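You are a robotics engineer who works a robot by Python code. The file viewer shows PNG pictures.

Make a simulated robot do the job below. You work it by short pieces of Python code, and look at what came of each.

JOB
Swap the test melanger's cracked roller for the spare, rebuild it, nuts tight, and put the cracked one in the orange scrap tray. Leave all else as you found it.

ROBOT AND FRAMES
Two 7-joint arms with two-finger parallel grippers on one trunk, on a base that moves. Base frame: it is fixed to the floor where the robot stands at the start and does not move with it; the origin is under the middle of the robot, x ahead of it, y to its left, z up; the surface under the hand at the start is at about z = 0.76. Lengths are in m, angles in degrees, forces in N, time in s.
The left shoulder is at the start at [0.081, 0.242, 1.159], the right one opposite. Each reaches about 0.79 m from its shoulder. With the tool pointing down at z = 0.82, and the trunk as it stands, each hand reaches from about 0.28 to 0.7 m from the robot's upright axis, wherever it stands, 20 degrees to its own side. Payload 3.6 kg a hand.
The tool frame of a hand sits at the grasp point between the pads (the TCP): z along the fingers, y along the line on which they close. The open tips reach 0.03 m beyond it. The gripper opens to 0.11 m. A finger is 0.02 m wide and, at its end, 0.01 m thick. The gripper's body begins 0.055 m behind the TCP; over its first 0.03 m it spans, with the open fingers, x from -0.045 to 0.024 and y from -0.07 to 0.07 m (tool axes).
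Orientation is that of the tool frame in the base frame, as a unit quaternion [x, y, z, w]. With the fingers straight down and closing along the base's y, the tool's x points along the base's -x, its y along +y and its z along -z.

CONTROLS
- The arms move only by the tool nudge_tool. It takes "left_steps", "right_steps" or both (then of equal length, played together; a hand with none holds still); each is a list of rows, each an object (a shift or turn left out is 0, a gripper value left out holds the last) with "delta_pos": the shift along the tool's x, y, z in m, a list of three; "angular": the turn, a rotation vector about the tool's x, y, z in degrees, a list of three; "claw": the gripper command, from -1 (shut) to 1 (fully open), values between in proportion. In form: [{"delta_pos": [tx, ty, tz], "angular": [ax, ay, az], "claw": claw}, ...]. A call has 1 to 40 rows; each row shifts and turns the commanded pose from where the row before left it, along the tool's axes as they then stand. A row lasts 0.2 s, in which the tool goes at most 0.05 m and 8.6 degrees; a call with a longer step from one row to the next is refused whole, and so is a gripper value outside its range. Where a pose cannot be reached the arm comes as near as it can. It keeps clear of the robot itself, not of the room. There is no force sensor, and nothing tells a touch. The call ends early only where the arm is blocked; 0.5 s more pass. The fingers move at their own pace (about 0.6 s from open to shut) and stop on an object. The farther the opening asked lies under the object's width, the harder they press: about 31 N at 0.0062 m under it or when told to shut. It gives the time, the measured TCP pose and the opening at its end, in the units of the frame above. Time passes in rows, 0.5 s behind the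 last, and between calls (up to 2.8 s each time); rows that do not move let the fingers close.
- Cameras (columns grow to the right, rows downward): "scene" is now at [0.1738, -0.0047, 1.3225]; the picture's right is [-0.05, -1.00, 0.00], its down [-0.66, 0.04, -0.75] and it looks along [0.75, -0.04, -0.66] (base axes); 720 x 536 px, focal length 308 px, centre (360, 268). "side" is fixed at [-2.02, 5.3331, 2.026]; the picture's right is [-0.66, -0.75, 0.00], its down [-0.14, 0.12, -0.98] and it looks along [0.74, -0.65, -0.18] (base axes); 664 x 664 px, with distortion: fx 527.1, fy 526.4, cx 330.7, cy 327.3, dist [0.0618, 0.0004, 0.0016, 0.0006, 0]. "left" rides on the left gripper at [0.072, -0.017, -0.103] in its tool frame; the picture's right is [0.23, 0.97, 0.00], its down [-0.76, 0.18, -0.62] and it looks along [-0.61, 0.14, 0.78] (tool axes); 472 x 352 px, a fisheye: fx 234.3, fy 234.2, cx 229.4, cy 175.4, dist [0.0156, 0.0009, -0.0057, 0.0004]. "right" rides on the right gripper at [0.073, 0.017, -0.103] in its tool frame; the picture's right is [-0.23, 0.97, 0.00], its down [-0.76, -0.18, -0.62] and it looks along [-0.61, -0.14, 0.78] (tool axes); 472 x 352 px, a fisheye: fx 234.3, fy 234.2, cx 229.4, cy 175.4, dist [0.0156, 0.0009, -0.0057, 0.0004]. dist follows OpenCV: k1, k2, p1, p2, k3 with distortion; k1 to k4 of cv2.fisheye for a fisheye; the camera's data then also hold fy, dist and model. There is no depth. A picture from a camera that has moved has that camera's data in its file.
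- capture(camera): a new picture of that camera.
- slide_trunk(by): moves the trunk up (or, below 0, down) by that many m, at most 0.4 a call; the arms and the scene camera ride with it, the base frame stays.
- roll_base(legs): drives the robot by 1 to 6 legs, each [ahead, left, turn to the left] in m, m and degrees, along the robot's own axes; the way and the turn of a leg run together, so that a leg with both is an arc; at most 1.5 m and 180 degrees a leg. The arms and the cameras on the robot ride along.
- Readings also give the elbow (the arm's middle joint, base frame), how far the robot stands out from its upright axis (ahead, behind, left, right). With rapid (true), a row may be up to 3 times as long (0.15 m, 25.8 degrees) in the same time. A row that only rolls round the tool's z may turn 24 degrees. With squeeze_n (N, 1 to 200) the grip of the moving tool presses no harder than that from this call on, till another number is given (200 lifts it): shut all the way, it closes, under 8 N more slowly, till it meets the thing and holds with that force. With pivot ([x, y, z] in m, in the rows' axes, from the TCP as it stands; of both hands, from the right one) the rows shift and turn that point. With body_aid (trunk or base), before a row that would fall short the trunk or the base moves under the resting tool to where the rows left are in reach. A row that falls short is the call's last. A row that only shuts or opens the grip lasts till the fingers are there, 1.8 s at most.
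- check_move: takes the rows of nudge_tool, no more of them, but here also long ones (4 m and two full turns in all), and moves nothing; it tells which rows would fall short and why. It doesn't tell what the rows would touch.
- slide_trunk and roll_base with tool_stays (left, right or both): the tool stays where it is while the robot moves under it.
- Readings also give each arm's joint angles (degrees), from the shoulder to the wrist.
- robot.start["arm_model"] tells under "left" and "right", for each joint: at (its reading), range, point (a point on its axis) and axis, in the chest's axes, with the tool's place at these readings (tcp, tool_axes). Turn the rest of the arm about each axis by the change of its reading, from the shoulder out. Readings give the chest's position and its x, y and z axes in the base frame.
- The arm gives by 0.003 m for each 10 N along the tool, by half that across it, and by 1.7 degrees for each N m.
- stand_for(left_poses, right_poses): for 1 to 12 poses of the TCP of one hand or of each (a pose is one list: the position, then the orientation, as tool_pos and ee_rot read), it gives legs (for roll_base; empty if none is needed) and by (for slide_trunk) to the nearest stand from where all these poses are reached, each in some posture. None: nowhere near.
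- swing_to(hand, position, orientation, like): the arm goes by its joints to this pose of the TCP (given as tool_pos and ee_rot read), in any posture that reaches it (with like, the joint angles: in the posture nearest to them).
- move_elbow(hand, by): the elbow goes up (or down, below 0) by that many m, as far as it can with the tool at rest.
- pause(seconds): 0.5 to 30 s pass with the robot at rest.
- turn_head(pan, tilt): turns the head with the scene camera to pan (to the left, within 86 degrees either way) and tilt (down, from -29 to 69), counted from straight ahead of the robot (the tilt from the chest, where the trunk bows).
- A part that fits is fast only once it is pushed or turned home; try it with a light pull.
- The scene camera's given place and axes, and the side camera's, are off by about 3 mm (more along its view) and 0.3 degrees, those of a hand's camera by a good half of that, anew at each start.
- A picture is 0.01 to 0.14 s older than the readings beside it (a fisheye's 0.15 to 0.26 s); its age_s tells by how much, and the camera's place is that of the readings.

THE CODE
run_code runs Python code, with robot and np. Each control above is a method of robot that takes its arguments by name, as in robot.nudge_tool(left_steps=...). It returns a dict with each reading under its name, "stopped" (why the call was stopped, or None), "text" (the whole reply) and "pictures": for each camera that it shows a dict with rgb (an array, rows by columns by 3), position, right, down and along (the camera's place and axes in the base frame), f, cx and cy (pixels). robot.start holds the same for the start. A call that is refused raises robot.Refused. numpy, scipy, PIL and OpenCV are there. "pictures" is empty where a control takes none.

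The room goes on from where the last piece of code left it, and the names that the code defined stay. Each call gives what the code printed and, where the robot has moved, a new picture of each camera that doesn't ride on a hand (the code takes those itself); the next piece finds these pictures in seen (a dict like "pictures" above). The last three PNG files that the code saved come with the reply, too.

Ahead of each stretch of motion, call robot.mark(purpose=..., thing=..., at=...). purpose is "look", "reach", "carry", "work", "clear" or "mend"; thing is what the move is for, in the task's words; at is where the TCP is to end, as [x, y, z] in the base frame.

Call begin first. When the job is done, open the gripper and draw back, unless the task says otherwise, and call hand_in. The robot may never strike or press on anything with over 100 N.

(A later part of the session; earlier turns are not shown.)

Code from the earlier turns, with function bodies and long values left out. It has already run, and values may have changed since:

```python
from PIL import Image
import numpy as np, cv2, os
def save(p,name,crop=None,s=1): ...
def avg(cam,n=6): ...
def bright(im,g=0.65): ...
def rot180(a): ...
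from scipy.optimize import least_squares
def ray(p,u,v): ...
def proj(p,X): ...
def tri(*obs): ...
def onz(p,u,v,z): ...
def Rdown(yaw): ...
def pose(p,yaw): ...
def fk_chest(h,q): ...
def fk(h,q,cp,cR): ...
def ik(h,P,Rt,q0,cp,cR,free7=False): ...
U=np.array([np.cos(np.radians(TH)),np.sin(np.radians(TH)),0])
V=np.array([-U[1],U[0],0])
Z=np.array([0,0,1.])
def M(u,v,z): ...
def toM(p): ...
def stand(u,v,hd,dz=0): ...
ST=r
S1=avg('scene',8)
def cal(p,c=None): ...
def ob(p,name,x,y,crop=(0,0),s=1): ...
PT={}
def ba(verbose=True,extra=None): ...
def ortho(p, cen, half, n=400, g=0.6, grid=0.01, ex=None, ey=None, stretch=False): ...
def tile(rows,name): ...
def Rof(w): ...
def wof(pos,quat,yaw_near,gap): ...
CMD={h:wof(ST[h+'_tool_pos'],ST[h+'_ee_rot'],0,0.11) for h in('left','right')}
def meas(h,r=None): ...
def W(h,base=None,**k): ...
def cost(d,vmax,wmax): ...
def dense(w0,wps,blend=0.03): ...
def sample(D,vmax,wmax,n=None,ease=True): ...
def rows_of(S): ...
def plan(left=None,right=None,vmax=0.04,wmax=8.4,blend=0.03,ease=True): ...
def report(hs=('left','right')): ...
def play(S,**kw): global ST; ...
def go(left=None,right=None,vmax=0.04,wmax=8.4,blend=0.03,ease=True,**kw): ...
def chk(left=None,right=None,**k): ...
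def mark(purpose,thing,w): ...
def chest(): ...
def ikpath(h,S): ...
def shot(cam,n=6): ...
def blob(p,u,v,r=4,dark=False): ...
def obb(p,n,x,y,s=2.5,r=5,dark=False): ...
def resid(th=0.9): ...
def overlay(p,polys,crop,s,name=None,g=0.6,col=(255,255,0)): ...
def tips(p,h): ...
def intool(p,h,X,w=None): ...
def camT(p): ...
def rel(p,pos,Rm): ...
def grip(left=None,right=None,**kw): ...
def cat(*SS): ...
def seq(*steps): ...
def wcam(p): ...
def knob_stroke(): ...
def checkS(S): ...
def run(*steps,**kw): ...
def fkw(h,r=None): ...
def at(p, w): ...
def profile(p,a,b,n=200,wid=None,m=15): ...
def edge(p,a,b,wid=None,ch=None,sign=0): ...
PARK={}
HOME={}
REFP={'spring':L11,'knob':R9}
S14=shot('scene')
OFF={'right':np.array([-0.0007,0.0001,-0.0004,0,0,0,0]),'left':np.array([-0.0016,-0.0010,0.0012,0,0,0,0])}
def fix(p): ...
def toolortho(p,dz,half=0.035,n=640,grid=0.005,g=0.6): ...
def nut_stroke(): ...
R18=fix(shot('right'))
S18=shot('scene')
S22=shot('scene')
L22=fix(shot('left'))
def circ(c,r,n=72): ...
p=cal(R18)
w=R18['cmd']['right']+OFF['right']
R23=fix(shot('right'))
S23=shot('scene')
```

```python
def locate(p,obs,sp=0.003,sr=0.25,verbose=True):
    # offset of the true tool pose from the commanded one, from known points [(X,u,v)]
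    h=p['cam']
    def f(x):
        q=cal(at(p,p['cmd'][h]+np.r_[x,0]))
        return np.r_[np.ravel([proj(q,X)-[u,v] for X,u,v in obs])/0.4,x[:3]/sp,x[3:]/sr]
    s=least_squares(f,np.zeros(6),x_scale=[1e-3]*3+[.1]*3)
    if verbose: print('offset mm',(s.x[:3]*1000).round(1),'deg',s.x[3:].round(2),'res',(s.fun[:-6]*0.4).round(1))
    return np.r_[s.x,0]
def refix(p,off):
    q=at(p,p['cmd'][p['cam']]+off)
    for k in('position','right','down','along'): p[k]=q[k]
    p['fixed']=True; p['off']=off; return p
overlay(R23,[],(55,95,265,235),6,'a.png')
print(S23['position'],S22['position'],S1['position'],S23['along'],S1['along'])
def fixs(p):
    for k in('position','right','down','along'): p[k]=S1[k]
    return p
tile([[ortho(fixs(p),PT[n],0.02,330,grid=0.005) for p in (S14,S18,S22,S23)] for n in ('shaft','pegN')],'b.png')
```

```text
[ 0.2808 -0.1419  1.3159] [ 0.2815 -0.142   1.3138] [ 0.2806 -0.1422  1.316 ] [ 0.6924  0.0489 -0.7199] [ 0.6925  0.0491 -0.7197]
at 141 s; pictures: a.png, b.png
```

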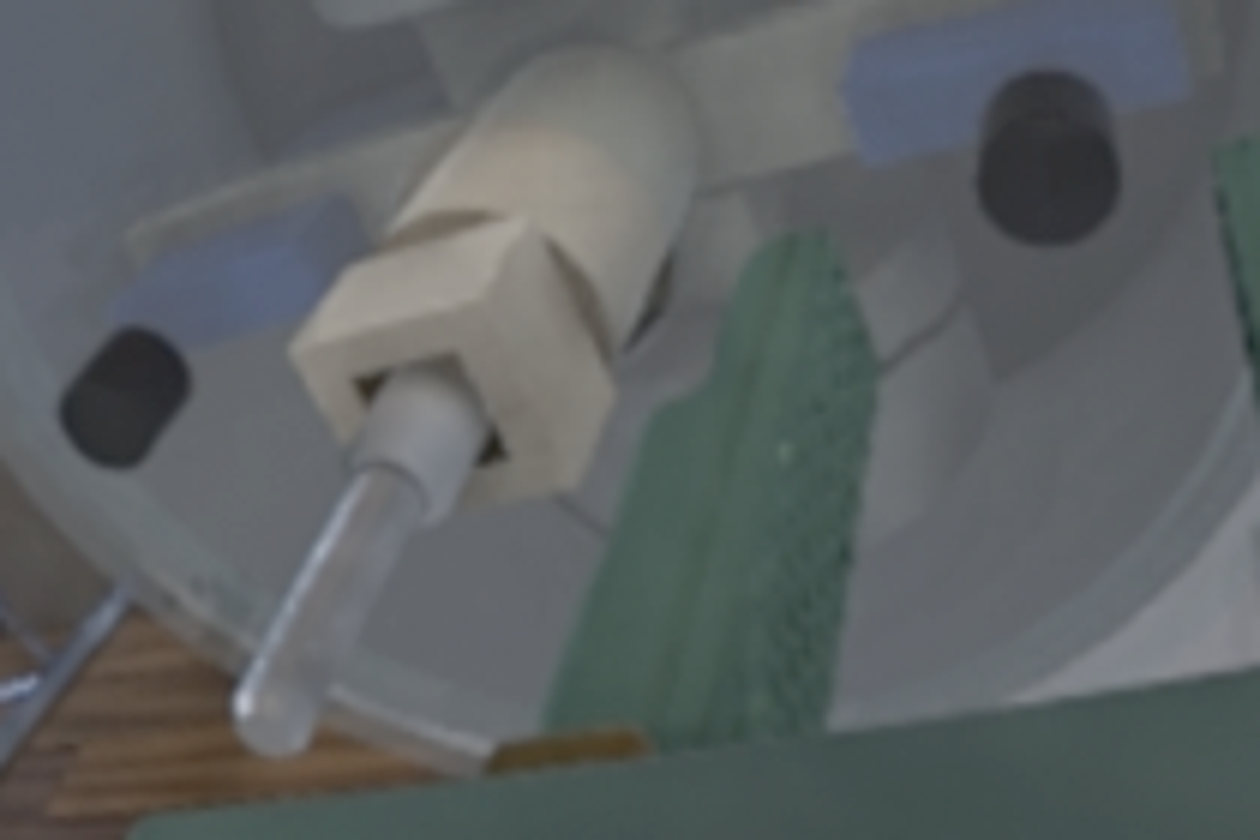

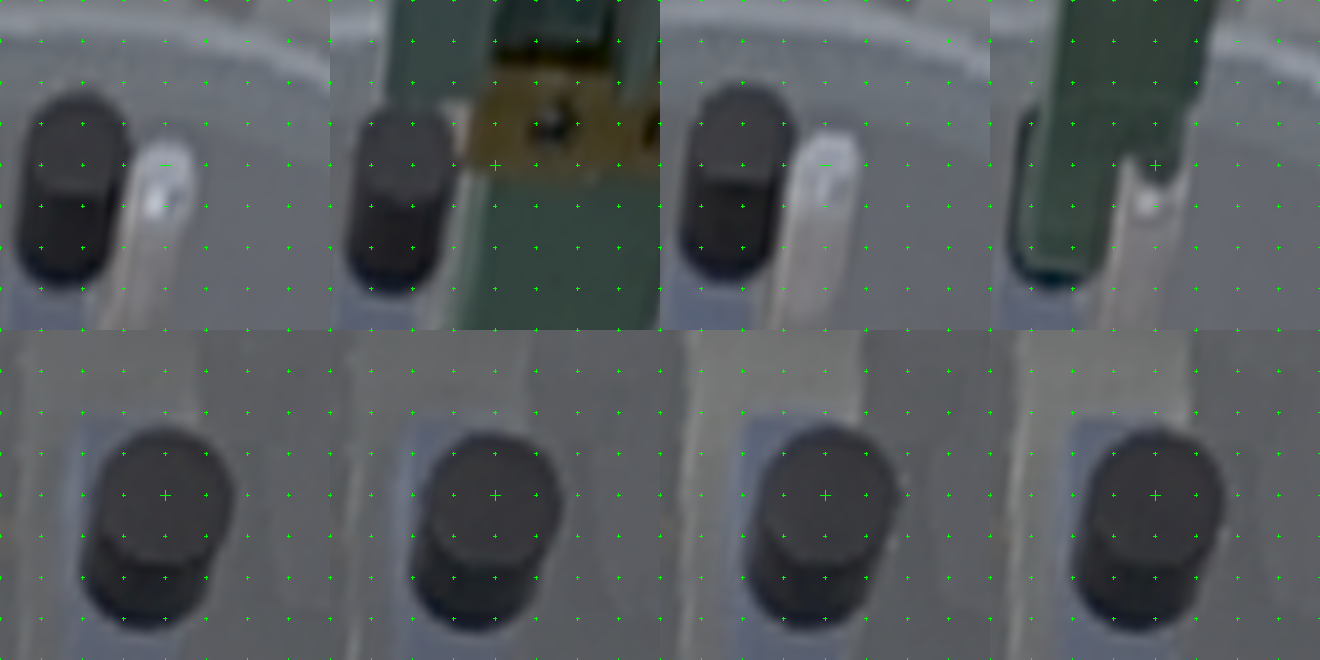

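```python
def settle():
    global ST
    ST=robot.pause(seconds=0.5)
settle(); report(['right']); print(ST['chest position'])
R23=fix(shot('right'))
overlay(R23,[PT[n] for n in ('shaft','pegN','pegF')]+[circ(PT['pegF'],0.0085),circ(PT['pegF']-0.015*Z,0.0085),circ(PT['pegN'],0.0085)],(55,95,265,235),6,'a.png')
```

```text
right cmd [  0.0772  -0.0016   1.03   -90.7      0.       0.       0.04  ] | err mm [-1.3 -1.2 -4.7] deg [ 0.42 -0.22  0.26] gap 0.0396 | q [116.1, 19.9, -101.1, 92.1, -106.0, 101.2, -51.2]
[0.1739, -0.1528, 1.1621]
at 142 s; pictures: scene, side, a.png
```

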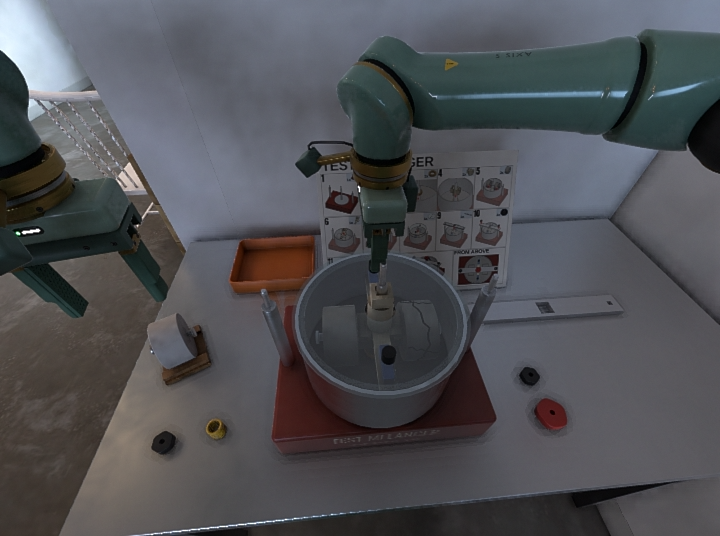

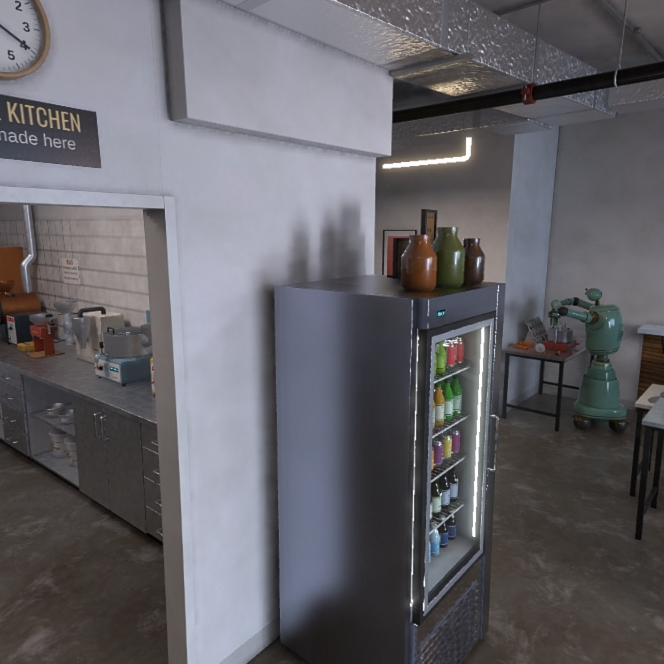

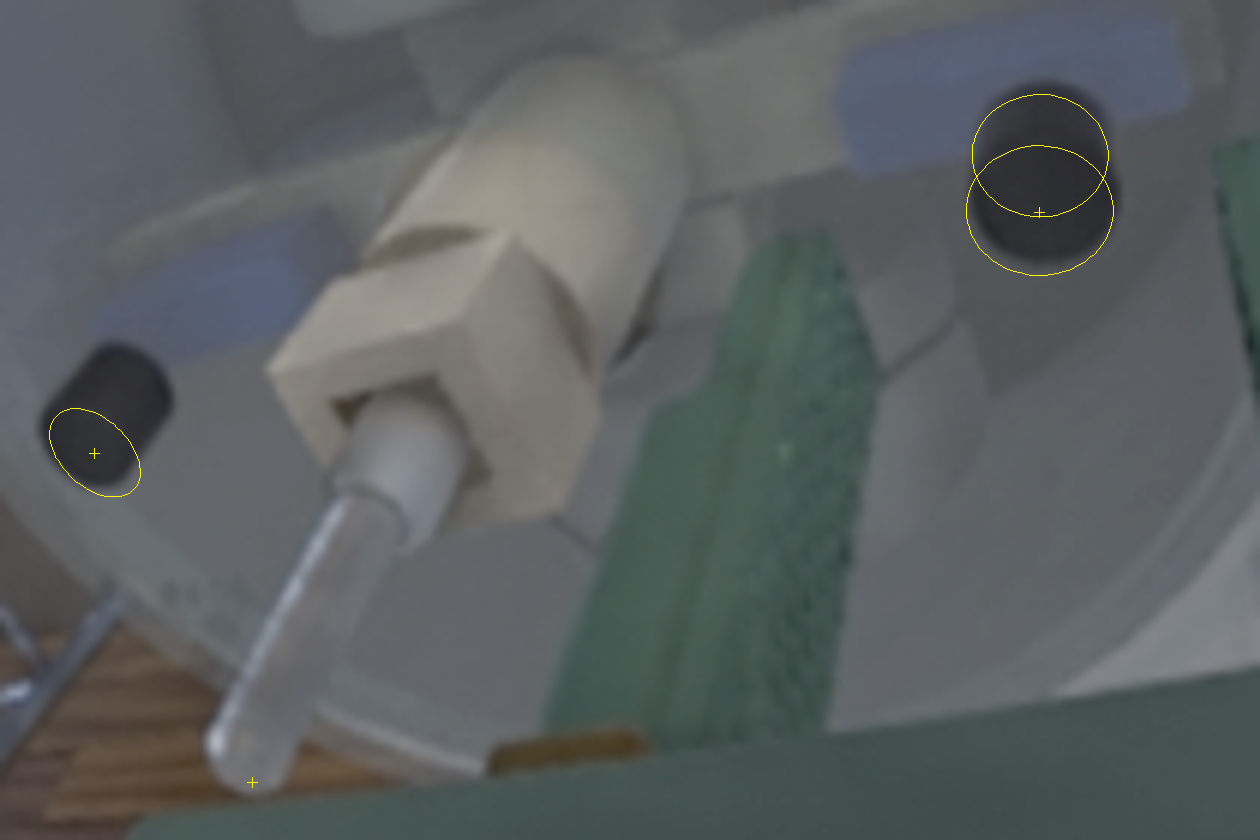

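```python
def px(x,y,crop,s): return crop[0]+x/s,crop[1]+y/s
cr=(55,95)
o=locate(R23,[(PT['pegF'],*px(1047,198,cr,6)),(PT['pegN'],*px(87,443,cr,6)),(PT['shaft'],*px(247,767,cr,6))])
def hold(S,n=2): return {h:np.vstack([s]+[s[-1:]]*n) for h,s in S.items()}
def run(*steps,wait=0,**kw):
    S=seq(*steps)
    if not checkS(S): raise RuntimeError('not in reach')
    return play(hold(S,wait) if wait else S,**kw)
tg=toM(PT['pegF'])-o[:3]; print(tg)
OFF['right'][:3]=0.5*(o[:3]+[-0.0008,-0.0003,-0.004])
run(dict(right=dict(u=tg[0],v=tg[1],z=1.0045),vmax=0.012),('grip',{'right':0}))
HOME['lid']=CMD['right'].copy(); R24=fix(shot('right')); S24=shot('scene'); REFP['lid']=R24
mark('carry','clear lid to the table',[0.02,-0.455,0.80])
run(dict(right=dict(dz=0.02),vmax=0.006),wait=2)
R25=fix(shot('right')); S25=shot('scene')
overlay(R24,[],(0,0,472,260),2.6,'a.png'); overlay(R25,[],(0,0,472,260),2.6,'b.png')
tile([[overlay(p,[],(280,220,490,430),3.2) for p in (S24,S25)]],'c.png')
```

```text
offset mm [-2.  -1.9 -3.8] deg [0.21 0.12 0.11] res [-0.2 -0.2  0.3 -0.1 -0.   0.2]
[0.0785 0.0004 0.9881]
t 143.3 rows 4 ["right joints allow a turn about the tool's z of: [250.0, -120.0]"]
right cmd [  0.0785   0.0004   1.0045 -90.7      0.       0.       0.    ] | err mm [-0.9 -0.1 -3.4] deg [ 0.42 -0.06  0.25] gap 0.017 | q [113.4, 19.5, -101.9, 92.4, -107.5, 98.7, -49.3]
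t 144.8 rows 7 ["right joints allow a turn about the tool's z of: [250.0, -120.0]"]
right cmd [  0.0785   0.0004   1.0245 -90.7      0.       0.       0.    ] | err mm [-0.7  0.3 -4.3] deg [0.26 0.01 0.16] gap 0.017 | q [115.5, 19.5, -101.3, 92.0, -106.5, 100.4, -50.4]
at 145 s; pictures: scene, side, a.png, b.png, c.png
```

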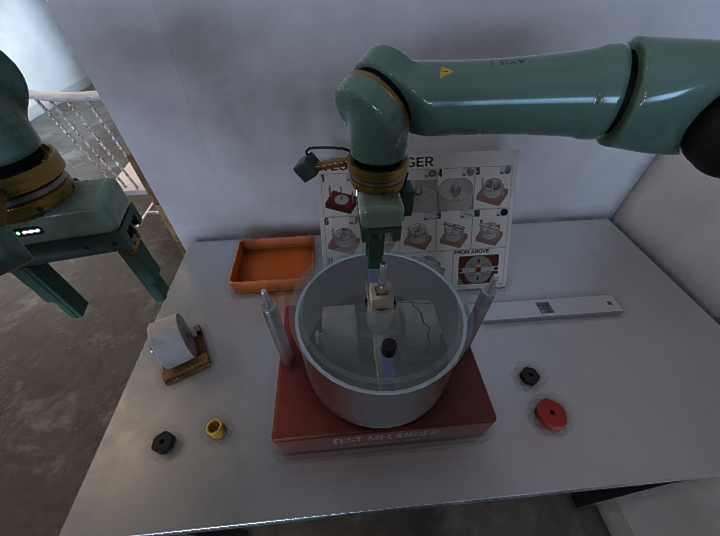

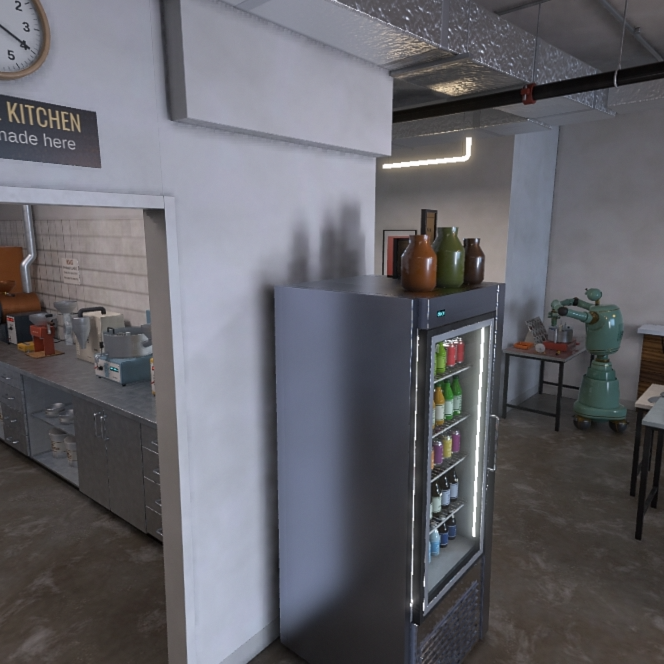

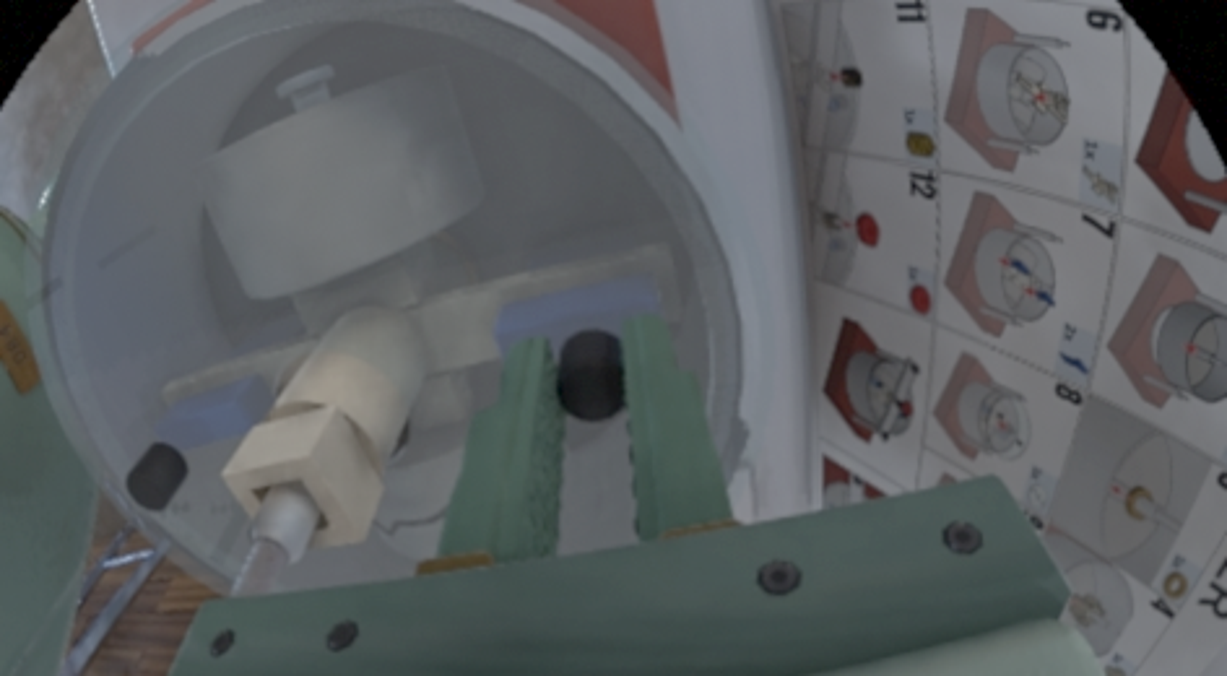

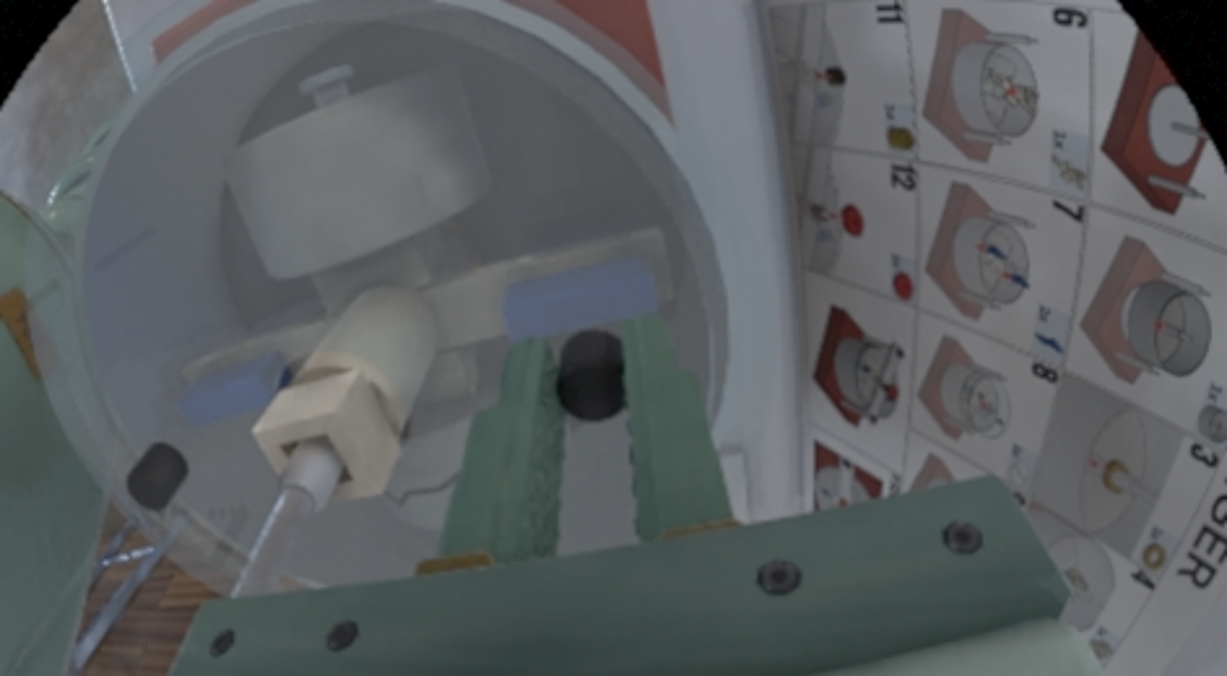

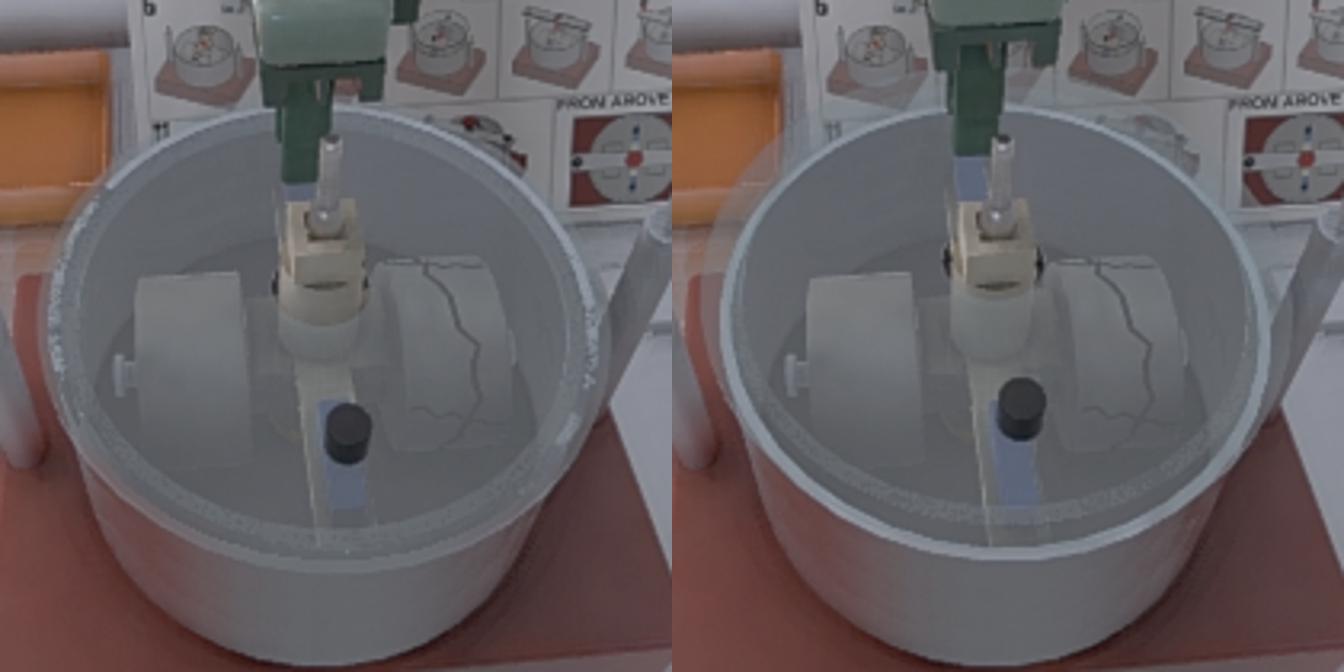

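```python
REFP['lid_up']=R25; REFP['lid_up_scene']=S25
run(dict(right=[dict(z=1.15),dict(u=0.02,v=-0.455,z=1.12),dict(z=0.816)],blend=0.03,vmax=0.03),dict(right=dict(z=0.809),vmax=0.005),wait=1)
def touch(h,zmin,step=0.002):
    while CMD[h][2]-step>=zmin-1e-6:
        z0=meas(h)[2]; q0=np.array(ST[h+'_joint angles'])
        play(hold(plan(**{h:W(h,dz=-step)}),1))
        if abs(meas(h)[2]-z0)<0.00035: print('touch at',CMD[h][2]+step); return True
    return False
touch('right',0.801)
R26=fix(shot('right')); overlay(R26,[],(0,0,472,260),2.6,'a.png')
```

```text
t 151.7 rows 34 ["right joints allow a turn about the tool's z of: [270.0, -70.0]"]
right cmd [  0.02   -0.455   0.809 -90.7     0.      0.      0.   ] | err mm [-0.5 -0.1 -5.6] deg [0.01 0.   0.  ] gap 0.017 | q [101.1, 73.4, -122.9, 86.0, -106.0, 68.6, -96.5]
t 152.2 rows 2 ["right joints allow a turn about the tool's z of: [270.0, -70.0]"]
right cmd [  0.02   -0.455   0.807 -90.7     0.      0.      0.   ] | err mm [-0.1 -0.2 -3.4] deg [ 0.1  -0.09 -0.07] gap 0.017 | q [100.9, 73.1, -122.8, 85.6, -105.7, 68.4, -96.7]
touch at 0.809
at 152 s; pictures: scene, side, a.png
```

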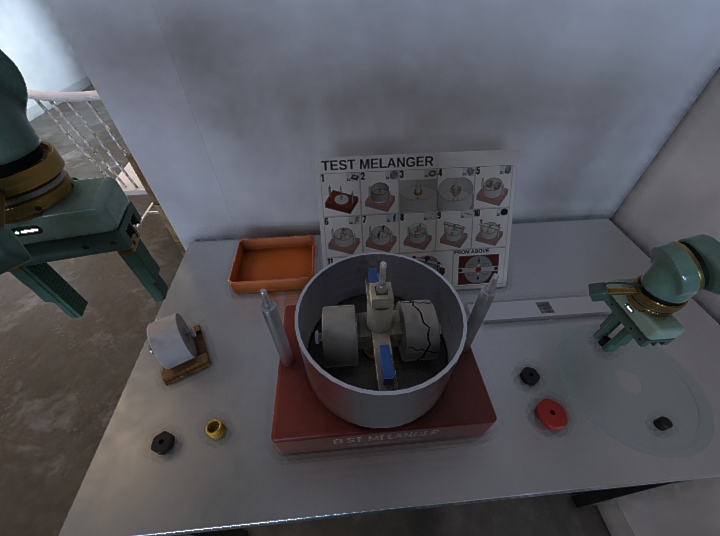

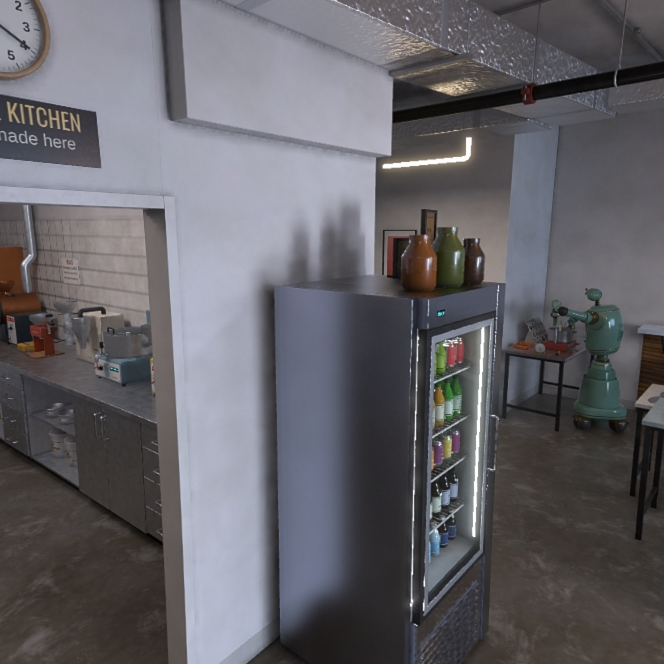

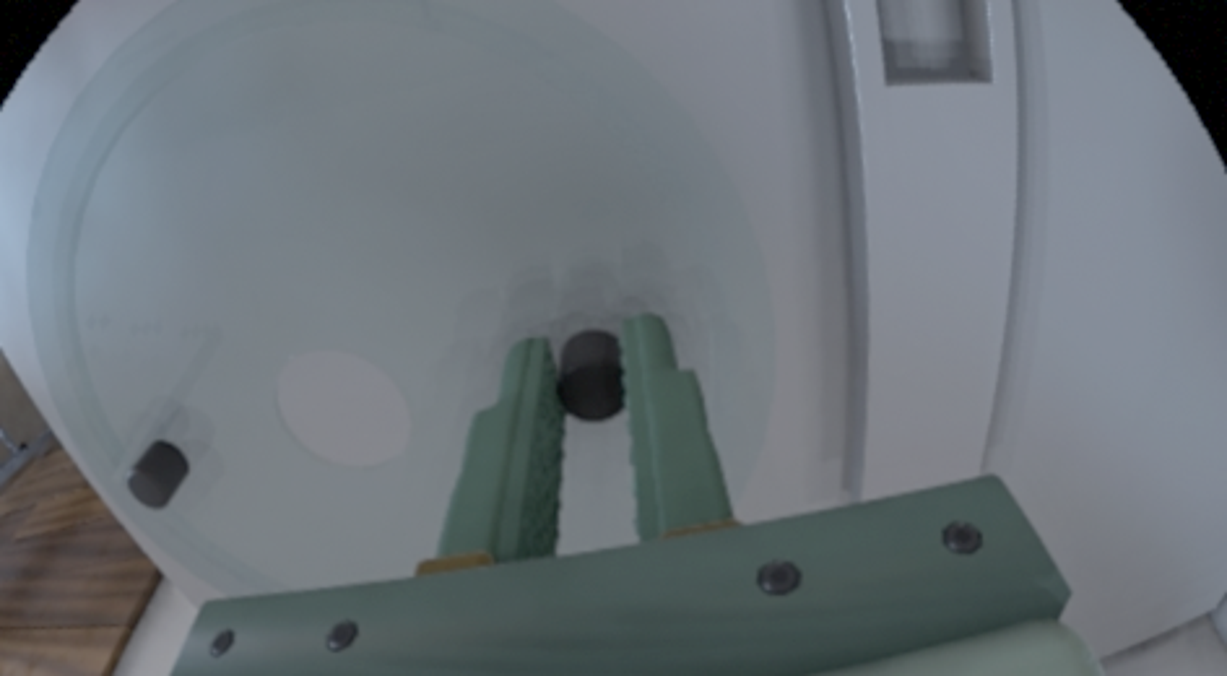

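```python
def flow(a,b,box):
    g=lambda p: cv2.GaussianBlur(cv2.cvtColor(p['rgb'],cv2.COLOR_RGB2GRAY).astype(np.float32),(0,0),1.0)
    A,B=g(a),g(b); x0,y0,x1,y1=box
    Wm=np.eye(2,3,dtype=np.float32); Wm[0,2]=x0; Wm[1,2]=y0
    cc,Wm=cv2.findTransformECC(A[y0:y1,x0:x1].copy(),B,Wm,cv2.MOTION_TRANSLATION,(cv2.TERM_CRITERIA_EPS|cv2.TERM_CRITERIA_COUNT,100,1e-6),None,1)
    return (Wm[:,2]-[x0,y0]).round(2),round(cc,3)
play(hold(plan(right=W('right',dz=-0.002)),2))
R27=fix(shot('right'))
print('bridge hole',flow(R26,R27,(325,5,400,50)),'bridge edge',flow(R26,R27,(315,110,400,175)),'peg',flow(R26,R27,(42,162,80,200)))
X=onz(cal(R26),360,30,0.771); print('expected for 2 mm',proj(cal(R27),X)-[360,30])
```

```text
t 152.9 rows 3 ["right joints allow a turn about the tool's z of: [270.0, -70.0]"]
right cmd [  0.02   -0.455   0.805 -90.7     0.      0.      0.   ] | err mm [-0.8 -0.2 -3.1] deg [ 0.01 -0.31  0.19] gap 0.017 | q [100.6, 72.9, -122.8, 85.3, -105.4, 68.5, -96.8]
bridge hole (array([2.42, 0.86]), 0.996) bridge edge (array([1.59, 3.8 ]), 0.998) peg (array([-0.11,  0.12]), 0.999)
expected for 2 mm [1.6215 0.3619]
at 153 s; pictures: scene, side
```

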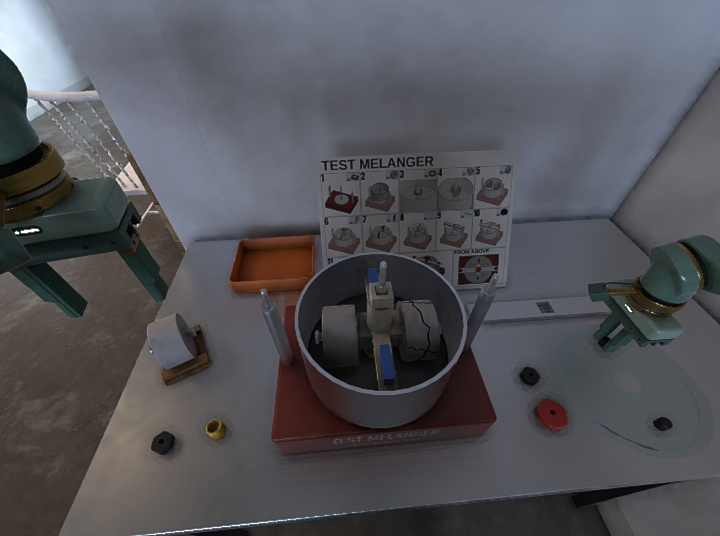

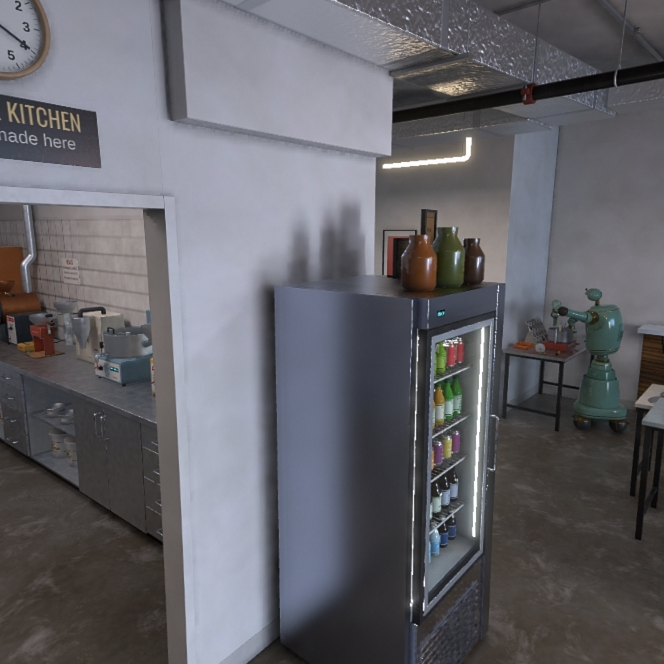

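```python
play(hold(plan(right=W('right',dz=-0.002)),2))
R28=fix(shot('right'))
print('bridge hole',flow(R27,R28,(325,5,400,50)),'peg',flow(R27,R28,(42,162,80,200)))
S28=shot('scene'); overlay(S28,[],(520,270,720,480),5,'a.png'); overlay(R28,[],(0,0,472,260),2.6,'b.png')
```

```text
t 153.6 rows 3 ["right joints allow a turn about the tool's z of: [270.0, -70.0]"]
right cmd [  0.02   -0.455   0.803 -90.7     0.      0.      0.   ] | err mm [-0.6 -0.3 -1.4] deg [-0.06 -0.4   0.12] gap 0.017 | q [100.5, 72.7, -122.8, 85.0, -105.3, 68.5, -97.0]
bridge hole (array([-0.09, -0.13]), 0.999) peg (array([-0.02,  0.03]), 1.0)
at 154 s; pictures: scene, side, a.png, b.png
```

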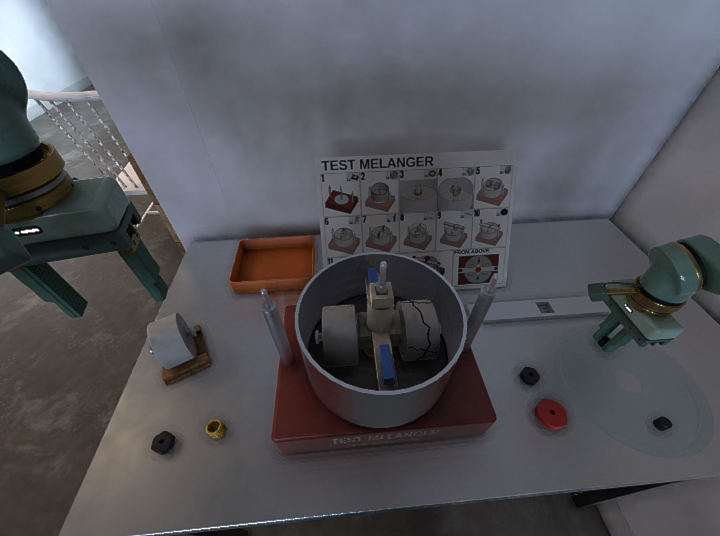

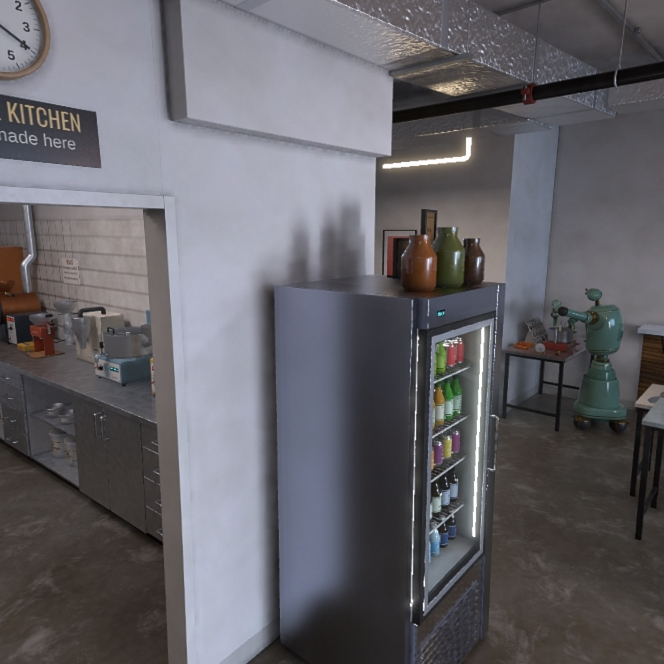

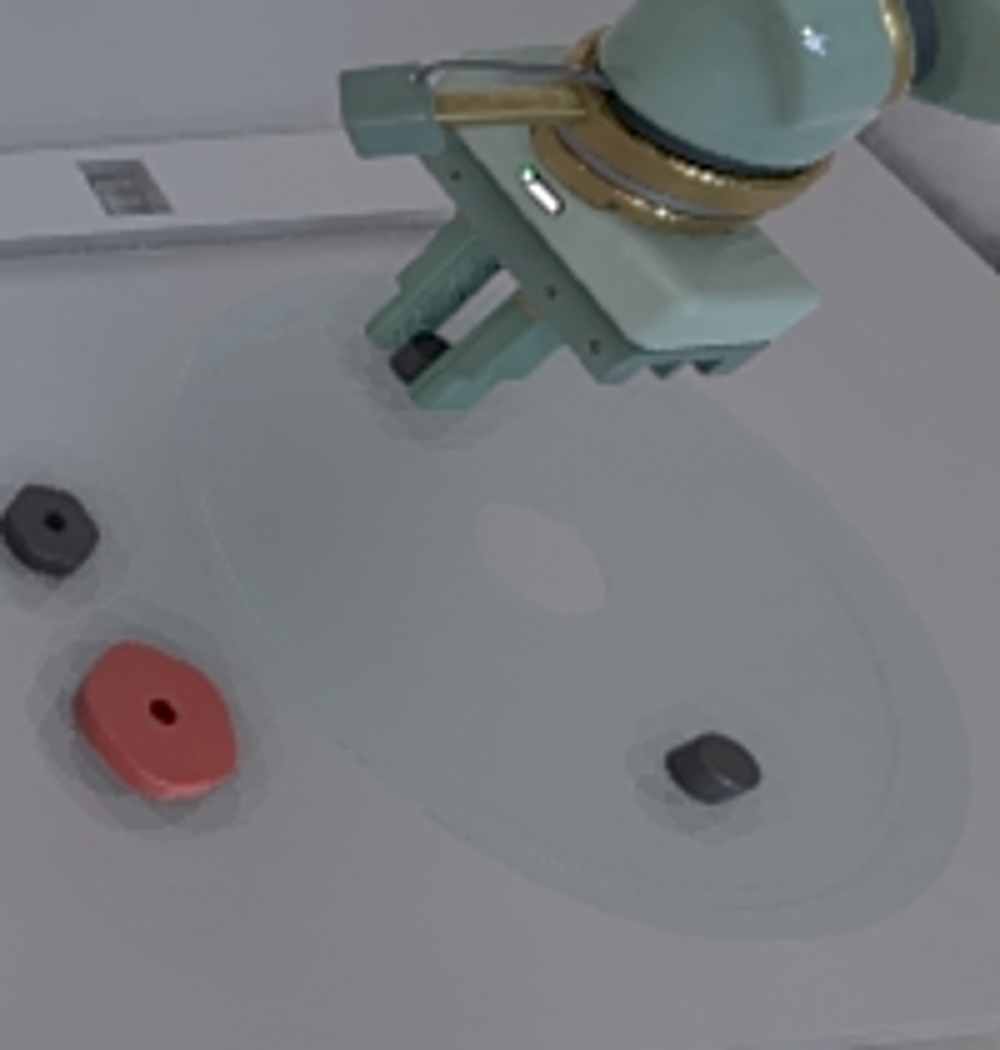

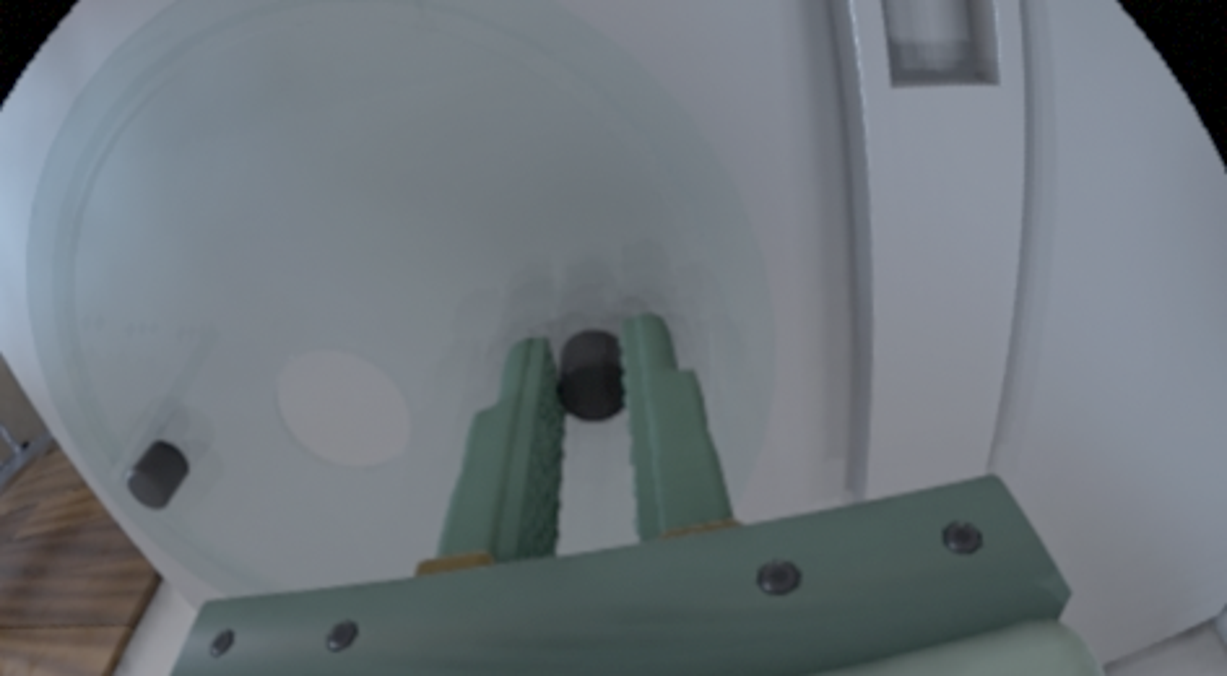

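```python
play(seq(dict(right=dict(z=0.8052)),('grip',{'right':0.04})))
PARK['lid']=CMD['right'].copy(); REFP['lid_table']=fix(shot('right'))
S29=shot('scene',10)
overlay(S29,[],(300,250,460,405),7.5,'a.png',g=0.5)
def card(p,cen,w,h,s,ex,ey,g=0.6):
    q=cal(p); xs=(np.arange(int(w*s))+.5)/s-w/2; ys=(np.arange(int(h*s))+.5)/s-h/2
    X=np.asarray(cen)+xs[None,:,None]*ex-ys[:,None,None]*ey
    uv=proj(q,X.reshape(-1,3)).reshape(len(ys),len(xs),2).astype(np.float32)-.5
    return cv2.remap(bright(p,g),uv[...,0],uv[...,1],cv2.INTER_CUBIC)
im=Image.fromarray(bright(R24,0.6)).crop((300,0,472,200)).rotate(90,expand=True); im.resize((im.width*7,im.height*7),Image.BICUBIC).save('b.png')
```

```text
t 154.3 rows 2 ["right joints allow a turn about the tool's z of: [270.0, -70.0]"]
right cmd [  0.02    -0.455    0.8052 -90.7      0.       0.       0.04  ] | err mm [-1.  -0.7 -4.5] deg [0.01 0.09 0.07] gap 0.0397 | q [100.5, 73.1, -122.7, 85.6, -105.6, 67.9, -96.5]
at 154 s; pictures: scene, side, a.png, b.png
```

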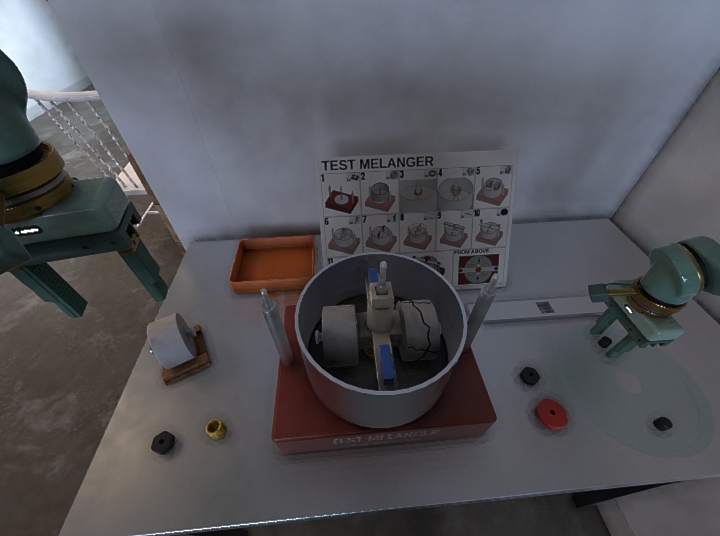

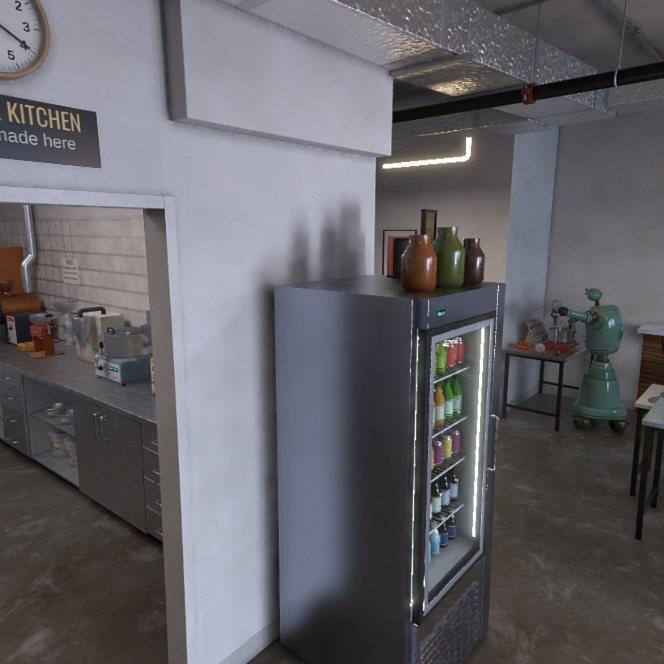

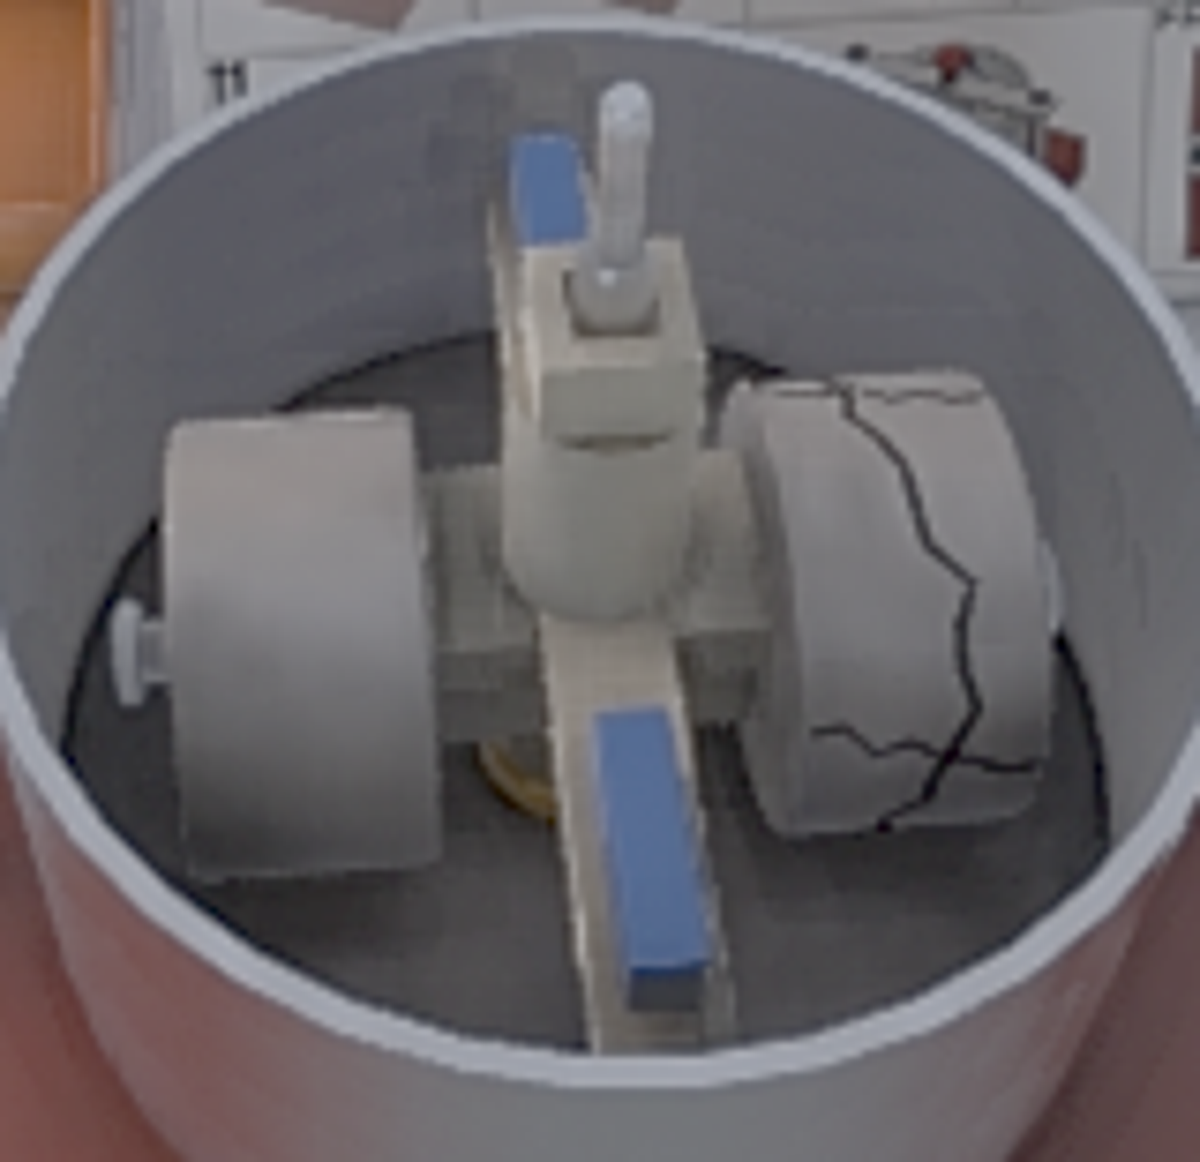

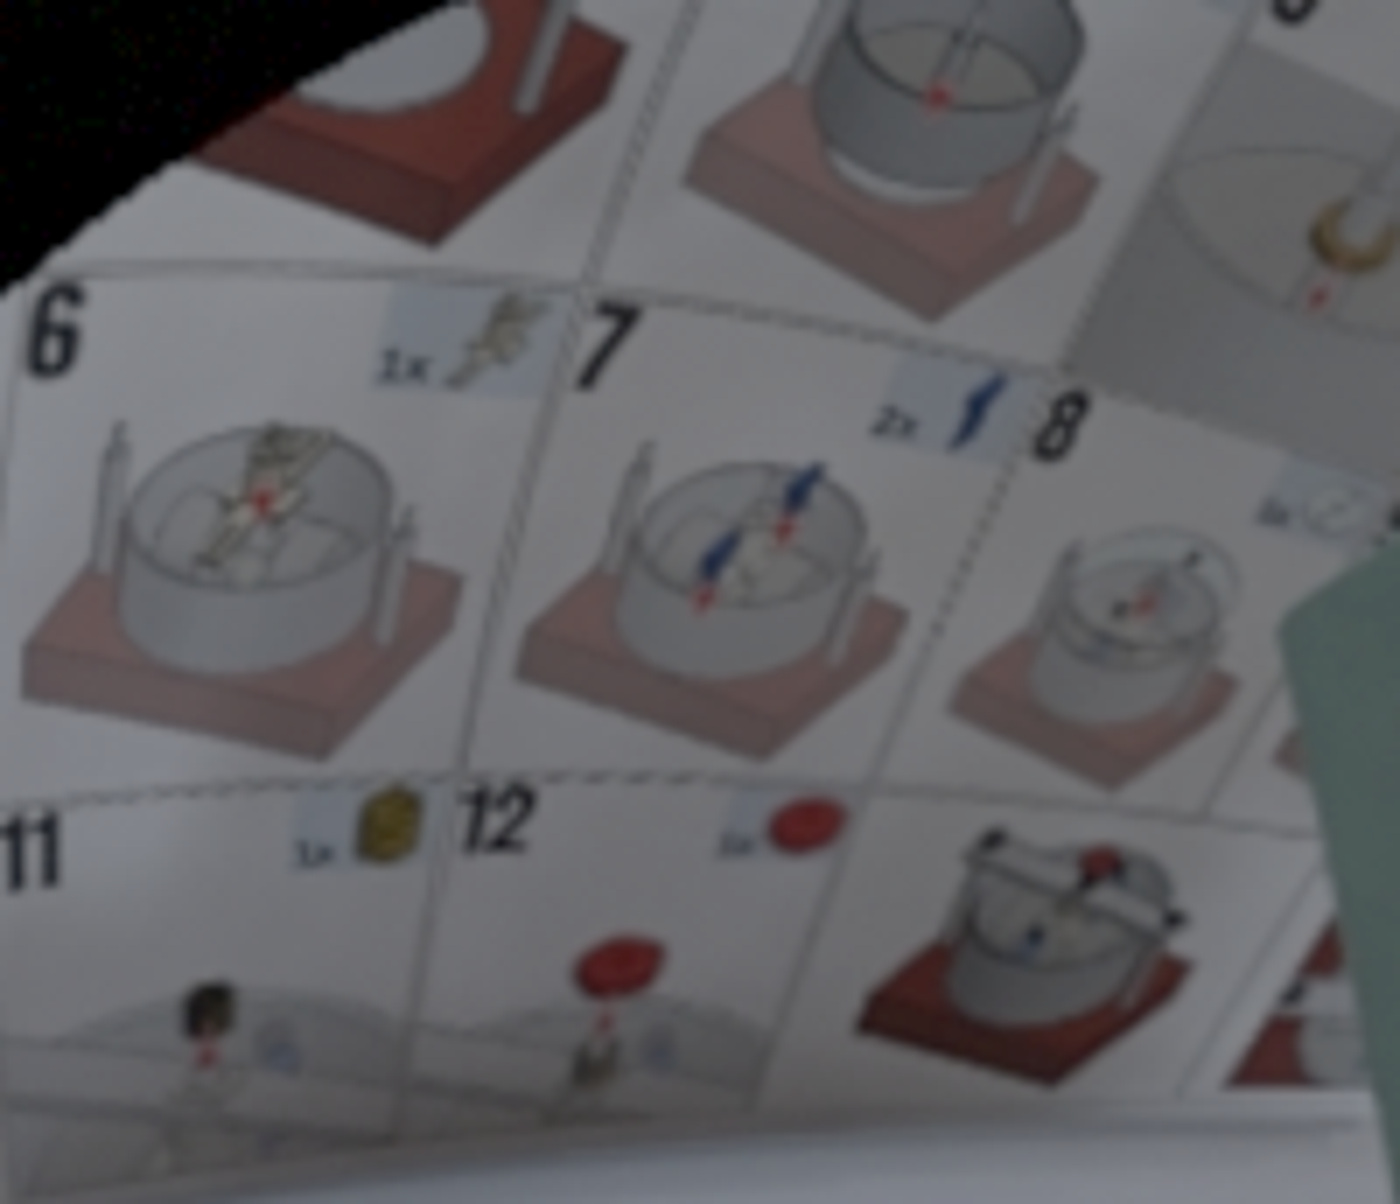

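```python
OFF['right'][:3]=[-0.0012,-0.0008,-0.004]
mark('reach','scraper holder, by its square head',[0.0035,0.0003,1.028])
run(dict(right=[dict(z=0.88),dict(u=0.01,v=-0.36,z=1.11,gap=0.052),dict(u=0.0035,v=0.0003,z=1.115),dict(z=1.055)],blend=0.03,vmax=0.04),wait=2)
R30=fix(shot('right'))
overlay(R30,[PT['shaft']],(0,0,472,260),2.6,'a.png',g=0.5)
tile([[ortho(R30,M(0.0021,-0.0005,1.008),0.03,600,grid=0.005),ortho(S29,M(0.0021,-0.0005,1.008),0.03,600,grid=0.005)]],'b.png')
```

```text
t 158.8 rows 22 ["right joints allow a turn about the tool's z of: [240.0, -130.0]"]
right cmd [  0.0035   0.0003   1.055  -90.7      0.       0.       0.052 ] | err mm [-1.3  1.4 -5. ] deg [ 0.26  0.07 -0.09] gap 0.0521 | q [115.7, 23.9, -92.3, 108.6, -109.9, 108.7, -40.2]
at 159 s; pictures: scene, side, a.png, b.png
```

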